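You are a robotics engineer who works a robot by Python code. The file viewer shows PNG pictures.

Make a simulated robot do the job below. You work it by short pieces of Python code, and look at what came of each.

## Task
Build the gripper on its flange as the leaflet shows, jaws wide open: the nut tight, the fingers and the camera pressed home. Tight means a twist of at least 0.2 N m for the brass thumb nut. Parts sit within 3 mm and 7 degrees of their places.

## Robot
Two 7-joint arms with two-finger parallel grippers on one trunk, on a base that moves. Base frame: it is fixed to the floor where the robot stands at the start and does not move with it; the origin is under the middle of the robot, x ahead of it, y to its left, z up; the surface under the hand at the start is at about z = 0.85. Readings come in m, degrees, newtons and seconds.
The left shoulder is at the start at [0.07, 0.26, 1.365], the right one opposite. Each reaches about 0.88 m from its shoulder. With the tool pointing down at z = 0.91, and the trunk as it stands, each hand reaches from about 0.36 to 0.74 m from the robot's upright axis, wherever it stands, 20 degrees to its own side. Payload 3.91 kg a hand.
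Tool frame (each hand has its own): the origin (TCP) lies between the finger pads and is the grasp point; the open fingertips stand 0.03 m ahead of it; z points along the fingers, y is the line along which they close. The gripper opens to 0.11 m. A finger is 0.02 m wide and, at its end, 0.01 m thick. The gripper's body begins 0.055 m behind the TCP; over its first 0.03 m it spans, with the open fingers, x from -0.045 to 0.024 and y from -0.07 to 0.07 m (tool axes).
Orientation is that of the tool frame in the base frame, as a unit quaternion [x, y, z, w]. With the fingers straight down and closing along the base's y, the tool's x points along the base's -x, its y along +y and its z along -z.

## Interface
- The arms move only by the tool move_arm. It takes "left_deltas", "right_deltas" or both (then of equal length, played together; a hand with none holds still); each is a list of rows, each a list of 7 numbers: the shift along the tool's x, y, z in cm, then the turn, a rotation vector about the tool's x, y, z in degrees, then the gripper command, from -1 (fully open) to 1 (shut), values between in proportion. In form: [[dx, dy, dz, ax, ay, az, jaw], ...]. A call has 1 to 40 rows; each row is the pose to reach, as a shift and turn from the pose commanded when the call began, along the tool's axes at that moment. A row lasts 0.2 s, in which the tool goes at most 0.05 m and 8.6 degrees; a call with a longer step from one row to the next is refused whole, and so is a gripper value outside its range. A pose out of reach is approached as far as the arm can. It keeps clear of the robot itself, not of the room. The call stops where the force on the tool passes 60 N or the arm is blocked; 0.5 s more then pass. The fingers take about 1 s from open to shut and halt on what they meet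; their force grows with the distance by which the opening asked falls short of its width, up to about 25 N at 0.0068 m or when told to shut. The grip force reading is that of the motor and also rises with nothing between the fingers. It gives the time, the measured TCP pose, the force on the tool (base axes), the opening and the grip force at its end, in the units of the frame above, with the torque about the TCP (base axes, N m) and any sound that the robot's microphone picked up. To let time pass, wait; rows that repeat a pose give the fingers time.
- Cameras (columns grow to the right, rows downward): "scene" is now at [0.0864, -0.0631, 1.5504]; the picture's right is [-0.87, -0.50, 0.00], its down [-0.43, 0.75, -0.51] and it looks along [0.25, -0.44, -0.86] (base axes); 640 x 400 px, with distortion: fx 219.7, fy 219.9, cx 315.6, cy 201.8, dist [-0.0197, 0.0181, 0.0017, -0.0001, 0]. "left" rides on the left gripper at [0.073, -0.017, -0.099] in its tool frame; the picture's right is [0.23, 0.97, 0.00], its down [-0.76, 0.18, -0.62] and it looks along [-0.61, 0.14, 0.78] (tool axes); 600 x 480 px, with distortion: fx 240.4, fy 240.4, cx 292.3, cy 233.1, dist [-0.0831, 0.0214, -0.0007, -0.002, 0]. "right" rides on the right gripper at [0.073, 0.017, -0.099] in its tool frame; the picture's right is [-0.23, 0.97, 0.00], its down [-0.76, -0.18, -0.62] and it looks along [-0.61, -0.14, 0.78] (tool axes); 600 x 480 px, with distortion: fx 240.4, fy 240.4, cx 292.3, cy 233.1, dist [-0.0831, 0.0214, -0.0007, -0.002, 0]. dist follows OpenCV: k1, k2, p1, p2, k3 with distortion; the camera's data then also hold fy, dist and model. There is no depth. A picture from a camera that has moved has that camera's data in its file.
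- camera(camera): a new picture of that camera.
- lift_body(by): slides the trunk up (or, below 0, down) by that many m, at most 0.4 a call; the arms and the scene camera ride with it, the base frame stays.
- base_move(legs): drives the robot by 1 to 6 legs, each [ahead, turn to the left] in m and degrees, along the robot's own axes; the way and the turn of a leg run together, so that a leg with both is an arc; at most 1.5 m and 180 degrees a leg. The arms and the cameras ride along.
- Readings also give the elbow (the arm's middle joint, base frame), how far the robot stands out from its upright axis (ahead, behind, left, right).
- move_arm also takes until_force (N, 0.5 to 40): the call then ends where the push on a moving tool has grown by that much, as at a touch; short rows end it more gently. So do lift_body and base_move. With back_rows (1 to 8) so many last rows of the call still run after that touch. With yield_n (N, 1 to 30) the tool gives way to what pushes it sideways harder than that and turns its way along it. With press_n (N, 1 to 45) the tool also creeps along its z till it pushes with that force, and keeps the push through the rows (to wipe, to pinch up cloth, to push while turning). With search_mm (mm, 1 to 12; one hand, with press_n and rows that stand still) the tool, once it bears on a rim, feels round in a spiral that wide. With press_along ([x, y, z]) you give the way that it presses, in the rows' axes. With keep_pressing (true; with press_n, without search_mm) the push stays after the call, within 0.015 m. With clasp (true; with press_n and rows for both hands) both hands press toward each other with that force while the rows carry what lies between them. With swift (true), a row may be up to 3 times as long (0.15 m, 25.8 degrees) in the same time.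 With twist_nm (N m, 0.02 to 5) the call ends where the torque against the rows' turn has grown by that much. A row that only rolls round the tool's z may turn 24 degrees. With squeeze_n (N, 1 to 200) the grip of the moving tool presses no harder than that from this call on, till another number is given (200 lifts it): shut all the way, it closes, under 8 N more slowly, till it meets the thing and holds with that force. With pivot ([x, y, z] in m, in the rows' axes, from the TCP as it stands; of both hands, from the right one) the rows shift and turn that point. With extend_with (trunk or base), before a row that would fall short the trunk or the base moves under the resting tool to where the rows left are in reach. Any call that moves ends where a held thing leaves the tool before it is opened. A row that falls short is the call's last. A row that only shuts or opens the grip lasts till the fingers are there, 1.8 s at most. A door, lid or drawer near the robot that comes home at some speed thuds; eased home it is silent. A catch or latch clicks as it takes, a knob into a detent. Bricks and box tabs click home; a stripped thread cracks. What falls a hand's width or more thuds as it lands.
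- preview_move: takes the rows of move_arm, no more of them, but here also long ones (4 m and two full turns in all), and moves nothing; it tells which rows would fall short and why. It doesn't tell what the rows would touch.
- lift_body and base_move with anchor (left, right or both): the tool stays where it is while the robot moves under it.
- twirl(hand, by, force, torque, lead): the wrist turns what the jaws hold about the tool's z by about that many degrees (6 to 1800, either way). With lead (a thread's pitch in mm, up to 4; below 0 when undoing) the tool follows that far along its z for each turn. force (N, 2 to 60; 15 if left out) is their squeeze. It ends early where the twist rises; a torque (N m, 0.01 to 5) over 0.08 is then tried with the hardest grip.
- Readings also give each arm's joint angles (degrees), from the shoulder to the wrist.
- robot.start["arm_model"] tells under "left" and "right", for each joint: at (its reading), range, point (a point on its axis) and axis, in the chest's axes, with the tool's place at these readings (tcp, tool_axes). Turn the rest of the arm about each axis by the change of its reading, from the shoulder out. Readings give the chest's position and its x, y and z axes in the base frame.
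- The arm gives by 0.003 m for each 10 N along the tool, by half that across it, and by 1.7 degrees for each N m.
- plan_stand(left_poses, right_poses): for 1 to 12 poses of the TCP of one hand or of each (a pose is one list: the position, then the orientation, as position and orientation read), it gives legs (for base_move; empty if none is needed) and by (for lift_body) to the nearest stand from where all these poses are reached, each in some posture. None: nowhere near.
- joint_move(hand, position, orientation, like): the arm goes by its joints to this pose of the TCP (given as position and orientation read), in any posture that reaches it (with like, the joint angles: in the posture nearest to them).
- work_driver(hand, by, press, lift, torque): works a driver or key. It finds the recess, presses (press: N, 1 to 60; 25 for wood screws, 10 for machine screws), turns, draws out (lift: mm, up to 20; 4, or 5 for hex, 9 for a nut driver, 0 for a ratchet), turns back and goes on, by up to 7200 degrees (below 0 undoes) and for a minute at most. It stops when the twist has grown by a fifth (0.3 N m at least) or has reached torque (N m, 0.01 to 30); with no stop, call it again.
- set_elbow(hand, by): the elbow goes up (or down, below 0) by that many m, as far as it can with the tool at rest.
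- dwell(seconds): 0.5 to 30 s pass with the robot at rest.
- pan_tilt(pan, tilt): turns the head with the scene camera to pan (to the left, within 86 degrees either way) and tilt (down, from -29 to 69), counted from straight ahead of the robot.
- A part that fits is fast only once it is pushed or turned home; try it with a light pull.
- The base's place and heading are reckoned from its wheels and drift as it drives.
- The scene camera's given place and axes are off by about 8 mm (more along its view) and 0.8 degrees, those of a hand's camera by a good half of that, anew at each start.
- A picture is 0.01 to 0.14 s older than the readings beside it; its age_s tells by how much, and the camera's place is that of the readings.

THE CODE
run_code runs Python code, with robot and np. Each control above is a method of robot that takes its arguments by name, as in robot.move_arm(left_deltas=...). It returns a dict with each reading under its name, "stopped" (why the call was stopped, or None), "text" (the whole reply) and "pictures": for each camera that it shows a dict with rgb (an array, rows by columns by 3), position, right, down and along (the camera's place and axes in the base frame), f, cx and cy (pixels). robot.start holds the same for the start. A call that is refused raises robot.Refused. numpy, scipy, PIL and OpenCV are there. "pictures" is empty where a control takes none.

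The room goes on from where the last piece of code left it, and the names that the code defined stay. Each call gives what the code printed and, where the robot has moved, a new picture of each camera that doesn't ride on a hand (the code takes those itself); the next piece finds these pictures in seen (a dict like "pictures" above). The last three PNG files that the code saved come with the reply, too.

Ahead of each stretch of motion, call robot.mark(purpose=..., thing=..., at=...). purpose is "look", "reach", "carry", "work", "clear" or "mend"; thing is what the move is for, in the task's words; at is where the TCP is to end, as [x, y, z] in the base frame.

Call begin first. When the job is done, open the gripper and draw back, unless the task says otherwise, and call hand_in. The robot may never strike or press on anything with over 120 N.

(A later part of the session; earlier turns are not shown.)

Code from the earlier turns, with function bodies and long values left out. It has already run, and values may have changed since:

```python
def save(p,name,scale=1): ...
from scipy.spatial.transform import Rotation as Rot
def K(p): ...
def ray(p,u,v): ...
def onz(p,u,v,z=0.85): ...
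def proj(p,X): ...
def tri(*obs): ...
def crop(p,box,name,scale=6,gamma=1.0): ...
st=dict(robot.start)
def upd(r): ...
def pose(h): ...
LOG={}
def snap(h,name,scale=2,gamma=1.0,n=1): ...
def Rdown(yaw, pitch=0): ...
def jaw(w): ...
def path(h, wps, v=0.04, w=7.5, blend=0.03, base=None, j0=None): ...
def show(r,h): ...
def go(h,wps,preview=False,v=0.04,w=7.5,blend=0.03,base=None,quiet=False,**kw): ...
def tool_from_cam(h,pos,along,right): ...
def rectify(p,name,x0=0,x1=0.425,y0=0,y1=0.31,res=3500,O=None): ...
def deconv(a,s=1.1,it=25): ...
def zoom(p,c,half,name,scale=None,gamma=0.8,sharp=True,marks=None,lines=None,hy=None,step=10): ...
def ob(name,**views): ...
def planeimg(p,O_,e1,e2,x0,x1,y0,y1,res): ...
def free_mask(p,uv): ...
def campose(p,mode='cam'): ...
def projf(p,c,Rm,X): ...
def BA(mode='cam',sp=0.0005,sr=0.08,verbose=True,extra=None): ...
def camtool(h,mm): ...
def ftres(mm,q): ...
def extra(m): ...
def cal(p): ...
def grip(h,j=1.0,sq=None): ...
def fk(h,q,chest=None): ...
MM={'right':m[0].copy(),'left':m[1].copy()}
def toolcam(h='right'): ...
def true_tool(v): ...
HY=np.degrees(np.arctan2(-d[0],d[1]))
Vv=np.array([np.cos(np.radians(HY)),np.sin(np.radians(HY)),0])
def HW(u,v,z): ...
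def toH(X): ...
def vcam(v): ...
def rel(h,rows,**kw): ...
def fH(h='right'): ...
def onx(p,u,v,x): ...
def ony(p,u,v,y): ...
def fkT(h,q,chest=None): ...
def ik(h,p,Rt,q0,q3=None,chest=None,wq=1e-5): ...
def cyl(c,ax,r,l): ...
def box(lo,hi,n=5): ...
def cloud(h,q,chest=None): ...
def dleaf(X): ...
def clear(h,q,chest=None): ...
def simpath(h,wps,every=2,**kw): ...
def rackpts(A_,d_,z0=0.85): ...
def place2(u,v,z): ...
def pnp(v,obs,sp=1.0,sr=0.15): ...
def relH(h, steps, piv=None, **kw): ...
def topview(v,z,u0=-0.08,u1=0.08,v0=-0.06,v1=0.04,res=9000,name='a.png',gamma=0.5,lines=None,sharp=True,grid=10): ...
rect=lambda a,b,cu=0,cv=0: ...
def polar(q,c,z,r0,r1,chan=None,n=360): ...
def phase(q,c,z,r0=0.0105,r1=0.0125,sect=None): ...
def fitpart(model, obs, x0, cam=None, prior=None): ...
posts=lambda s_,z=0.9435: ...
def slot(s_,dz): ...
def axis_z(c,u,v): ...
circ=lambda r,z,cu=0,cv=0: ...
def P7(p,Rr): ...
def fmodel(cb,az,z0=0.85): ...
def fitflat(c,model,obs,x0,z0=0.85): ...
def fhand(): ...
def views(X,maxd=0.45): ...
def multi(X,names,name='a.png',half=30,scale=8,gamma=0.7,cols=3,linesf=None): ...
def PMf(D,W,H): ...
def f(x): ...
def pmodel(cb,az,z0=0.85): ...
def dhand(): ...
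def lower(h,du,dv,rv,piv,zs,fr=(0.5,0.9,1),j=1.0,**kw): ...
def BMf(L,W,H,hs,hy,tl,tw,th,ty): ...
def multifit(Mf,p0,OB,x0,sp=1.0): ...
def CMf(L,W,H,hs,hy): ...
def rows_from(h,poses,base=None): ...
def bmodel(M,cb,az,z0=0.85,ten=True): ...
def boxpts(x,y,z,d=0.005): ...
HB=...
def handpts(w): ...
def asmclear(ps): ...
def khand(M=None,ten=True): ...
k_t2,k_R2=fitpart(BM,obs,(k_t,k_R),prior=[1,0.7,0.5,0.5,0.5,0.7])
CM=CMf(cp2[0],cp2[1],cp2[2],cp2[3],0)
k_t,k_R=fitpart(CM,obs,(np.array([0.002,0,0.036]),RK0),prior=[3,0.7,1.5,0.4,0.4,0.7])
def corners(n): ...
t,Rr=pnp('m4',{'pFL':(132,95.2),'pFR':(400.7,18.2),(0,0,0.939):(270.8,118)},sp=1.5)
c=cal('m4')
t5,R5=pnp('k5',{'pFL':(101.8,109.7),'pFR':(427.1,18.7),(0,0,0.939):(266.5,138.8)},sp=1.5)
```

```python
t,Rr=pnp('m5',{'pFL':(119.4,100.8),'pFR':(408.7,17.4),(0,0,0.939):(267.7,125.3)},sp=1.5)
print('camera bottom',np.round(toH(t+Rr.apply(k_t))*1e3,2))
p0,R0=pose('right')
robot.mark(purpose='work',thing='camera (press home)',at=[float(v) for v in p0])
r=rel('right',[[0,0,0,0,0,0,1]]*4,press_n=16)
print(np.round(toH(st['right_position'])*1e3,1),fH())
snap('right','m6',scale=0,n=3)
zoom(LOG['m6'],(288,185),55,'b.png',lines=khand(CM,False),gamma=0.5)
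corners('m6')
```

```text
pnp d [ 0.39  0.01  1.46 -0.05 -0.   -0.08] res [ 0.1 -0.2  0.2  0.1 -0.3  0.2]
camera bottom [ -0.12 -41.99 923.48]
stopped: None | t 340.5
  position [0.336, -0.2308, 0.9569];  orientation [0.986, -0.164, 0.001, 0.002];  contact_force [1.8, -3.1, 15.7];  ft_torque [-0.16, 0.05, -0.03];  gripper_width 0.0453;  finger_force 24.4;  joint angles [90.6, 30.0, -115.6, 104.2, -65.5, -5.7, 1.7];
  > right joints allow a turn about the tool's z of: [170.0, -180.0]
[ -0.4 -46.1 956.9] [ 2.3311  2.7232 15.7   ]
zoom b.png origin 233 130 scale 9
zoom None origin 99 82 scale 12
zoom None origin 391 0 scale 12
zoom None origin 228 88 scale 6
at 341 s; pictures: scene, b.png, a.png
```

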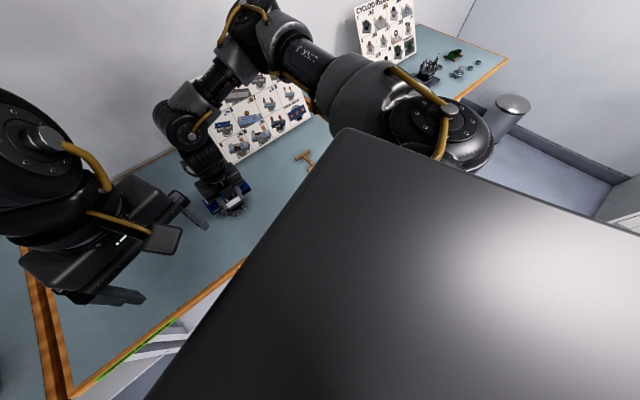

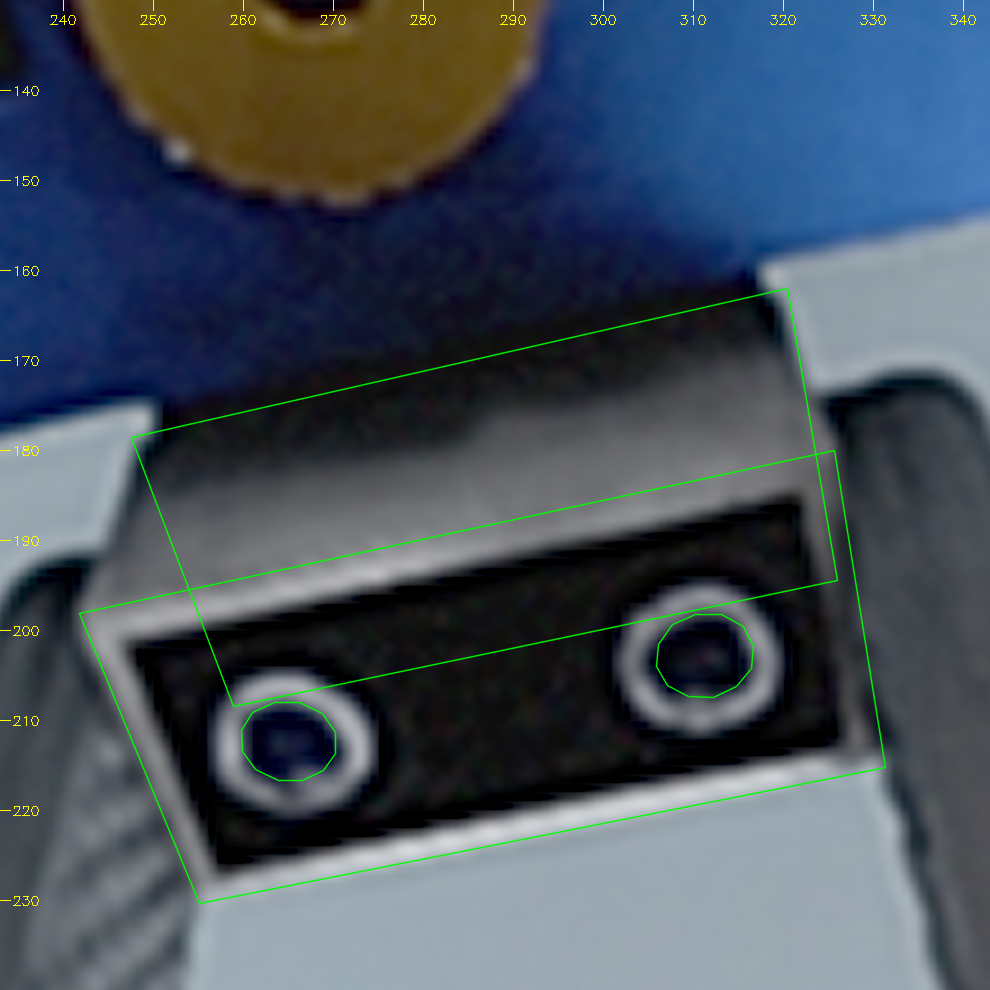

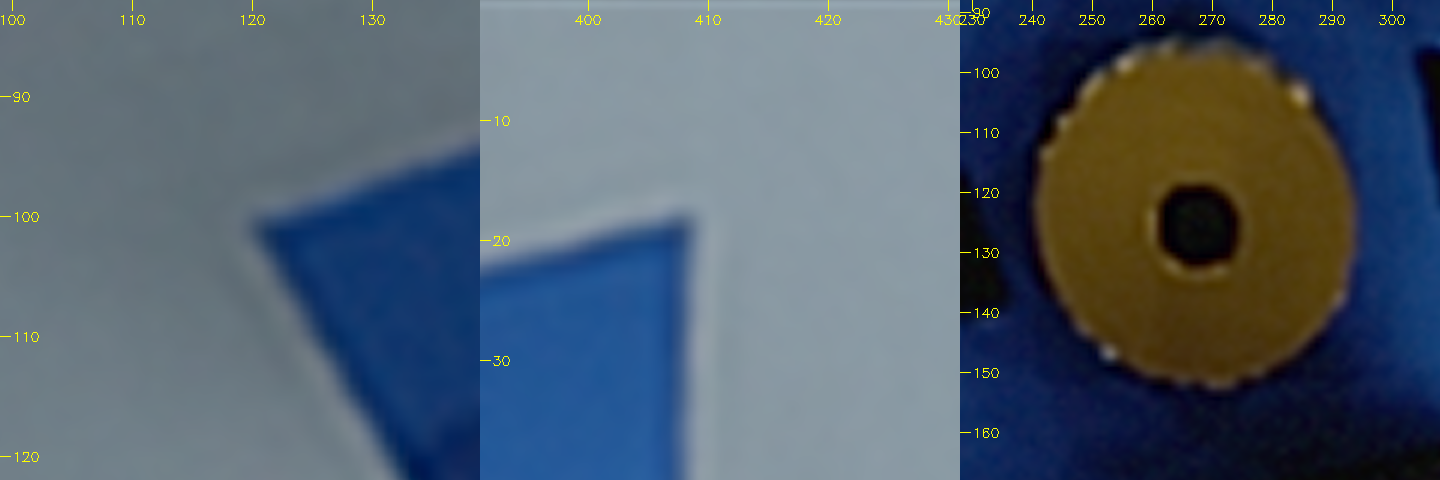

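```python
del HB['held']
p0,R0=pose('right')
end=HW(0.0,-0.055,1.10)
robot.mark(purpose='clear',thing='camera',at=[float(v) for v in end])
rel('right',[[0,0,-0.42,0,0,0,1],[0,0,-0.42,0,0,0,jaw(0.06)]])
p0,R0=pose('right')
wps=[(p0+[0,0,0.04]-0.002*Vv,R0,jaw(0.07)),(end,R0,-1)]
asmclear(path('right',wps))
go('right',wps)
snap('right','z1',scale=0,n=4)
zoom(LOG['z1'],(280,110),110,'a.png',hy=80,scale=6,gamma=0.7)
snap('left','zl',scale=0,n=4)
c=cal('zl') if 'left' in MM else LOG['zl']
zoom(LOG['zl'],proj(c,HW(0,-0.01,0.94))[0],70,'b.png',scale=8,gamma=0.7)
```

```text
stopped: None | t 341.4
  position [0.335, -0.2304, 0.9546];  orientation [0.986, -0.164, 0.001, 0.002];  contact_force [0.8, -0.2, -0.3];  ft_torque [-0.03, -0.02, 0.03];  gripper_width 0.0604;  finger_force 0.1;  joint angles [90.4, 30.0, -115.6, 104.5, -65.4, -6.1, 2.0];
  > right joints allow a turn about the tool's z of: [170.0, -180.0]
{'fing-hous': np.float64(11.6), 'fing-brk': np.float64(15.3), 'body-padR': np.float64(15.7), 'body-padL': np.float64(15.9), 'fing-finR': np.float64(23.1), 'fing-padR': np.float64(23.1), 'fing-finL': np.float64(23.7)}
stopped: None | t 343.0
  position [0.3273, -0.2271, 1.1014];  orientation [0.986, -0.165, -0.001, 0.003];  contact_force [0.5, 1.0, -0.7];  ft_torque [-0.02, 0.0, -0.02];  gripper_width 0.11;  finger_force 0.1;  joint angles [109.8, 31.4, -113.9, 115.3, -71.2, 9.7, 10.8];
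  > right joints allow a turn about the tool's z of: [160.0, -180.0]
zoom a.png origin 170 30 scale 6
zoom b.png origin 89 129 scale 8
at 343 s; pictures: scene, a.png, b.png
```

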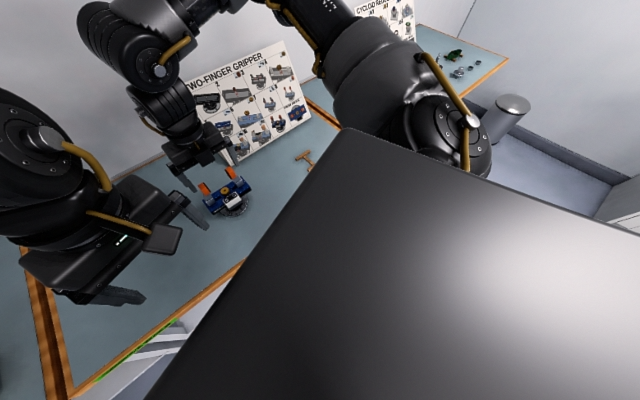

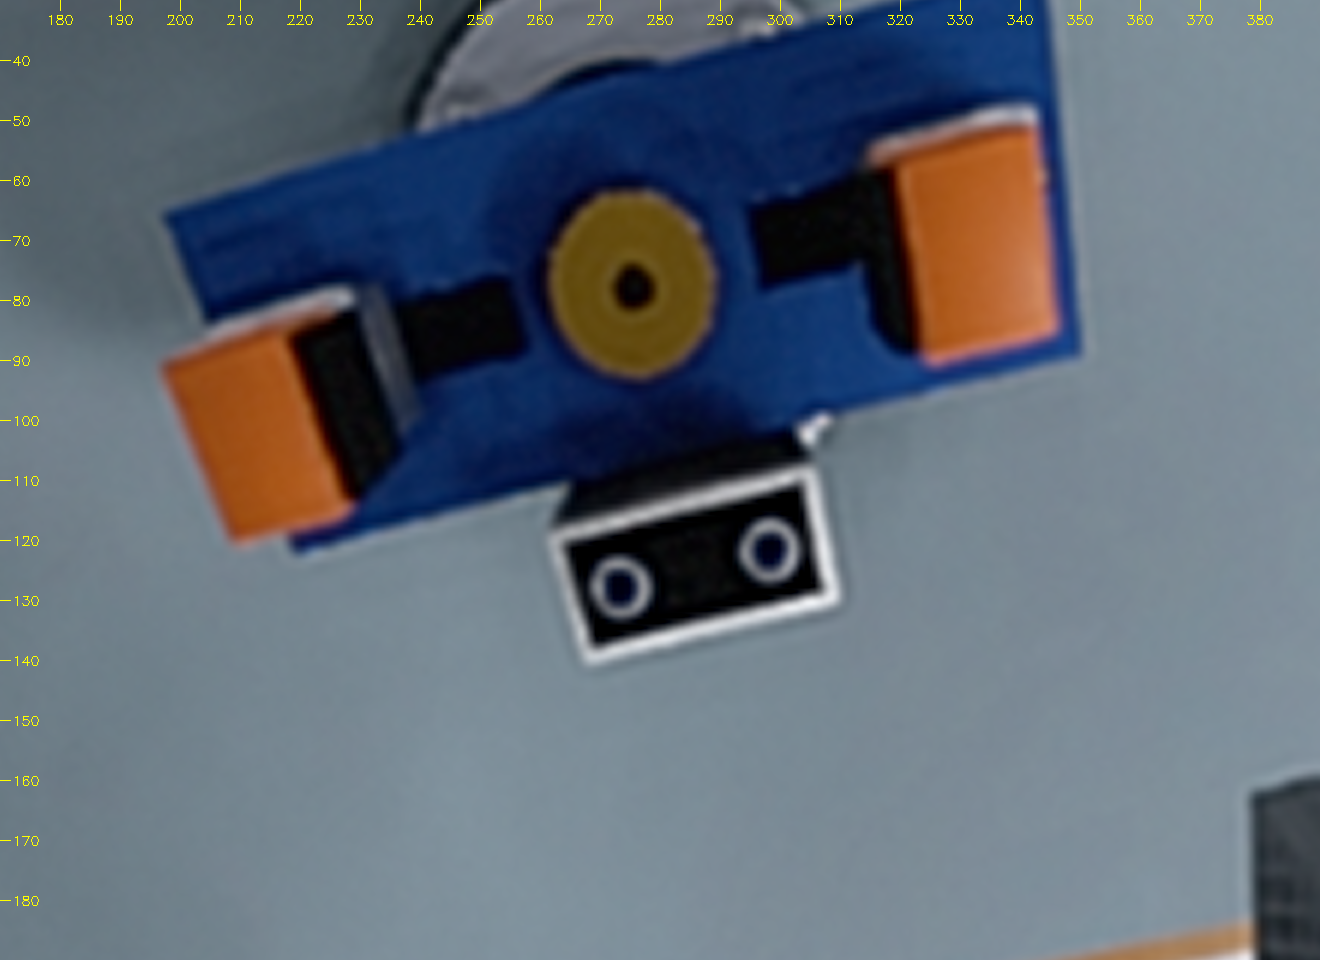

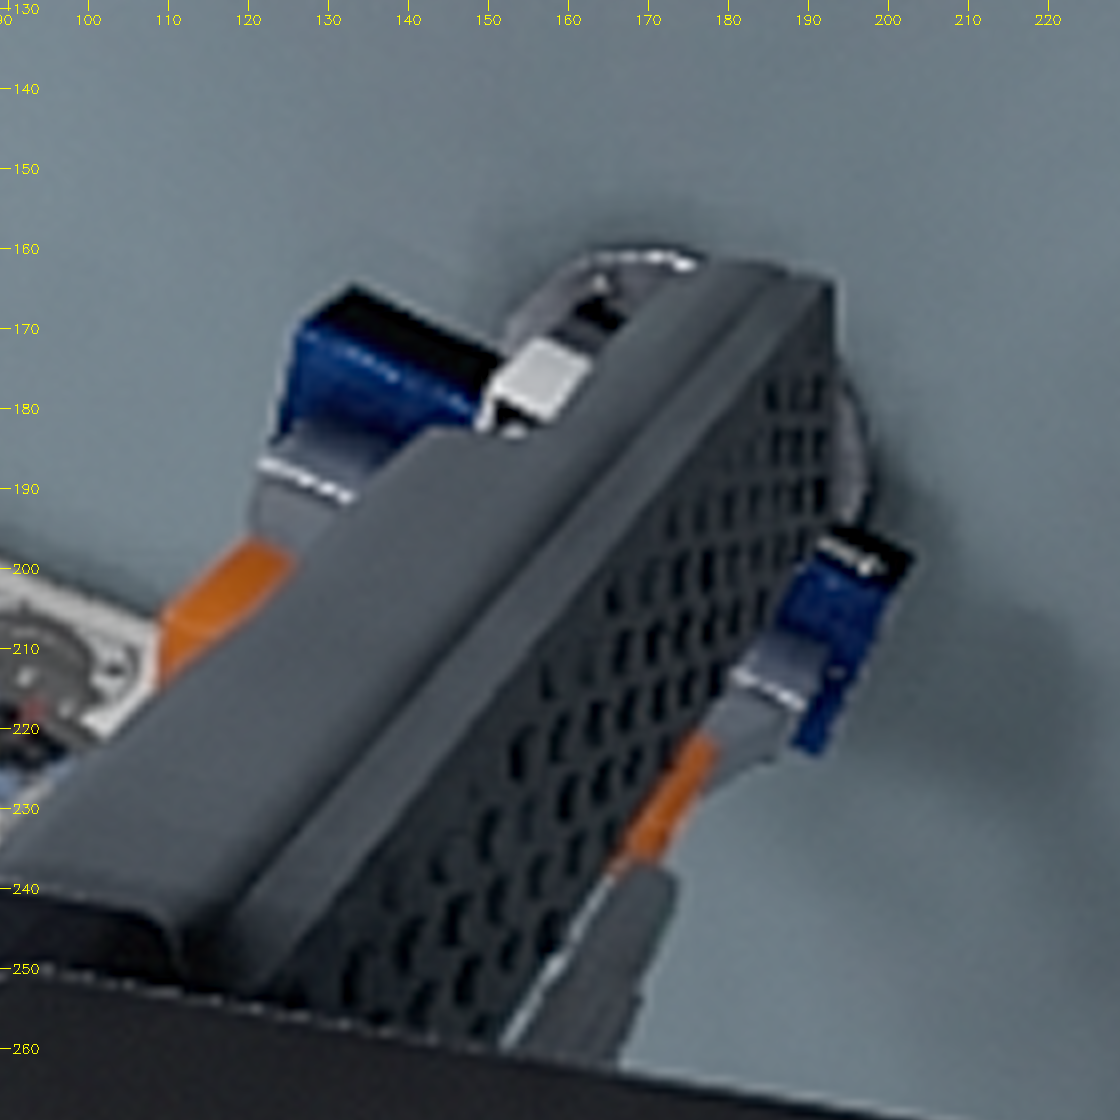

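```python
t,Rr=pnp('z1',{'pFL':(197,65.7),'pNL':(218.7,122.5),'pNR':(350.3,89.4),(0,0,0.939):(275.4,77.5)},sp=1.5)
c=cal('z1')
for nm,z_,pts in [('left pad',1.007,[(196.7,91),(218,84.5),(229.5,114.5),(208.7,121.2)]),('right pad',1.007,[(319,59),(343,53),(346.7,85),(323.3,91.3)]),('camera',0.9465,[(261,118),(306,106.6),(310.8,130.4),(267.5,141.3)])]:
    Q=np.array([toH(onz(c,*uv,z=z_)) for uv in pts])*1e3
    print(nm,np.round(Q.mean(0),1),'size',np.round([np.linalg.norm(Q[1]-Q[0]),np.linalg.norm(Q[2]-Q[3]),np.linalg.norm(Q[3]-Q[0]),np.linalg.norm(Q[2]-Q[1])],1),'angle',np.round(np.degrees(np.arctan2(*(Q[1]-Q[0]+Q[2]-Q[3])[[1,0]])),1))
crop(LOG['z1'],(0,0,600,480),'a.png',2,0.8)
p=snap('scene','zs',scale=0,n=4)
zoom(p,(262,165),100,'b.png',hy=80,scale=6,gamma=0.8)
print(st['left_gripper_width'],st['right_gripper_width'])
```

```text
pnp d [ 1.29 -0.54  0.46 -0.03 -0.05 -0.04] res [-0.2 -0.5  0.3  0.1  0.1 -0.  -0.2  0.3]
left pad [ -45.    -0.2 1007. ] size [16.7 17.5 21.7 21.2] angle 1.2
right pad [  44.6   -0.9 1007. ] size [16.6 17.3 20.5 20. ] angle 0.8
camera [  0.3 -42.2 946.5] size [46.1 46.7 24.  23.6] angle 0.4
zoom b.png origin 162 85 scale 6
0.11 0.11
at 343 s; pictures: a.png, b.png
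```

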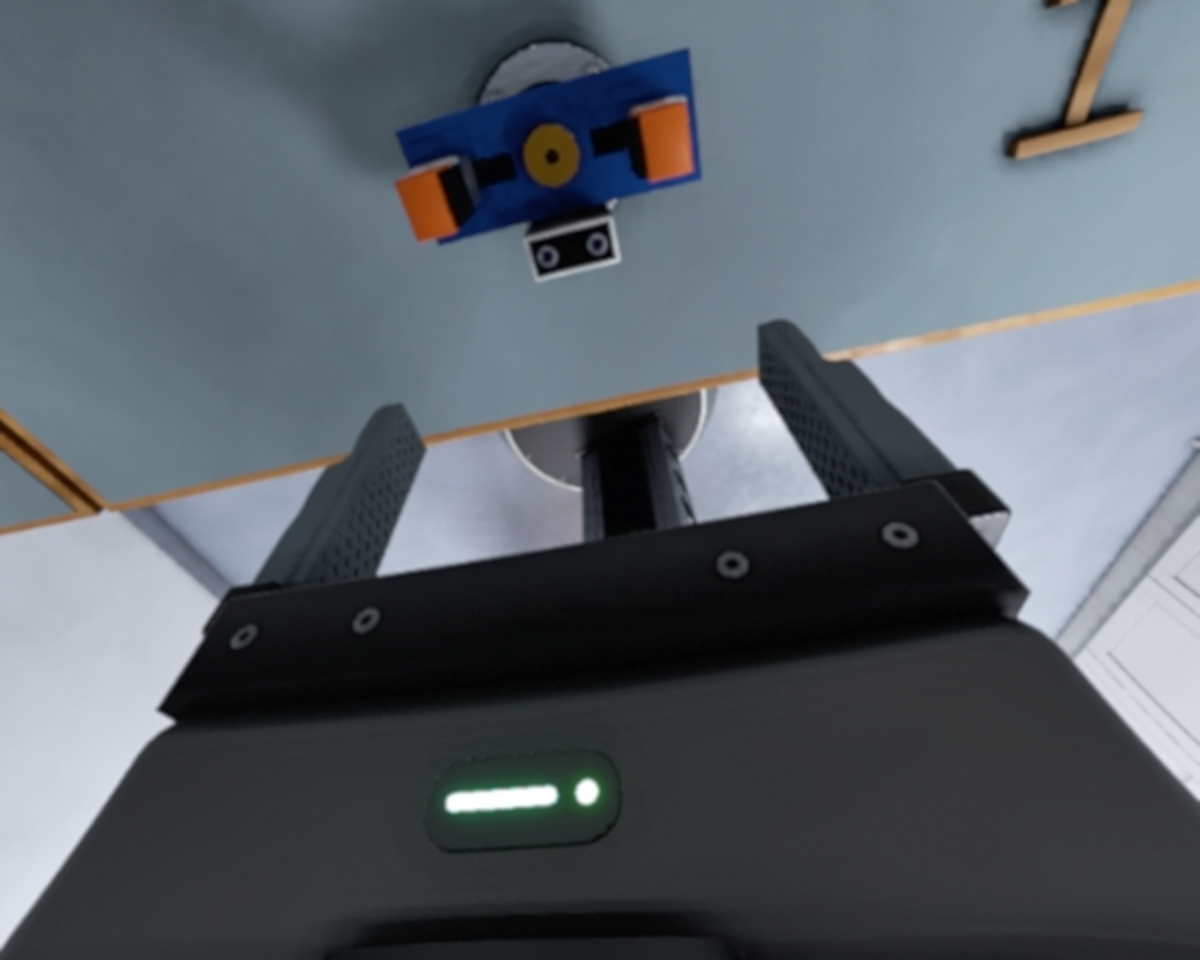

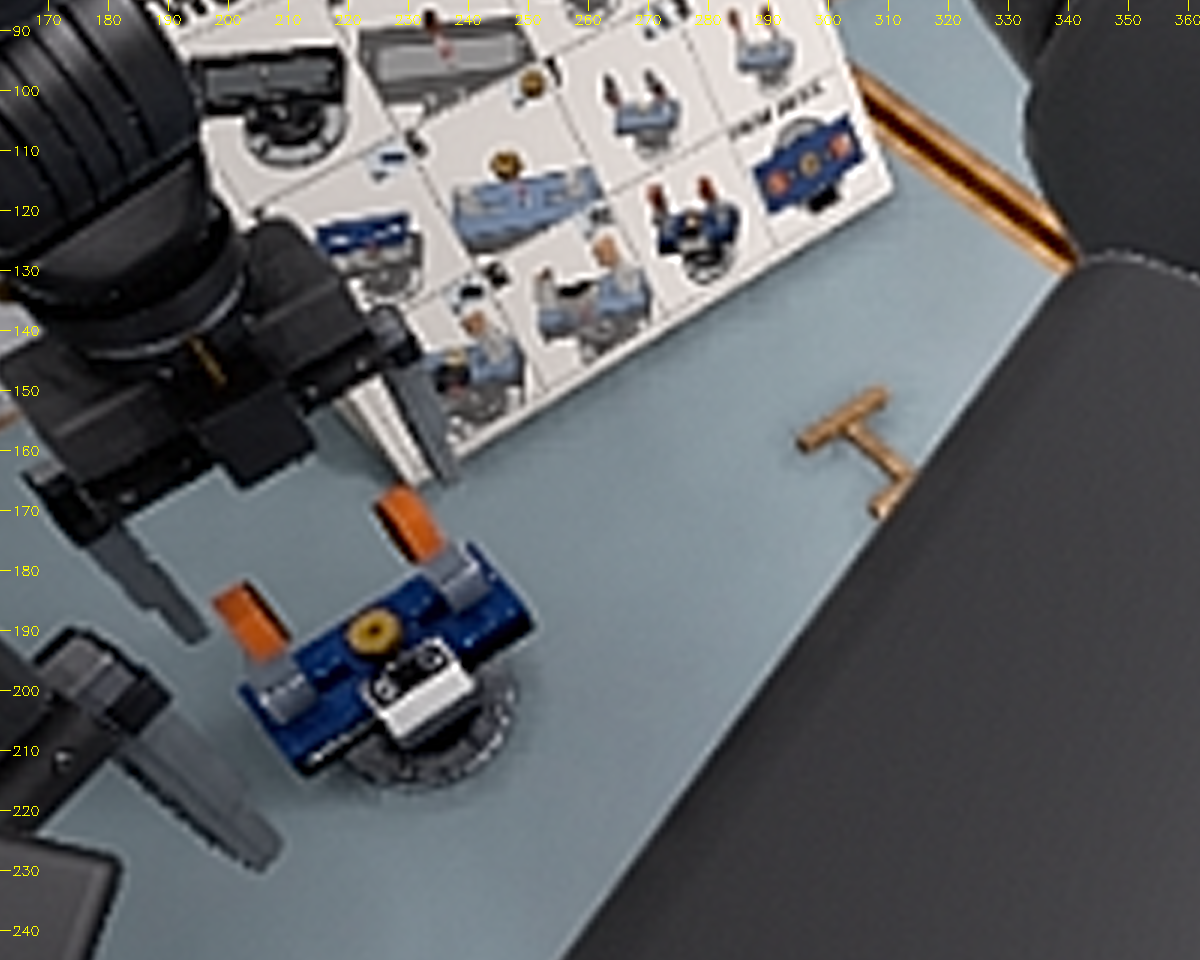

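Request:
hand_in()

```text
Handed in.
```

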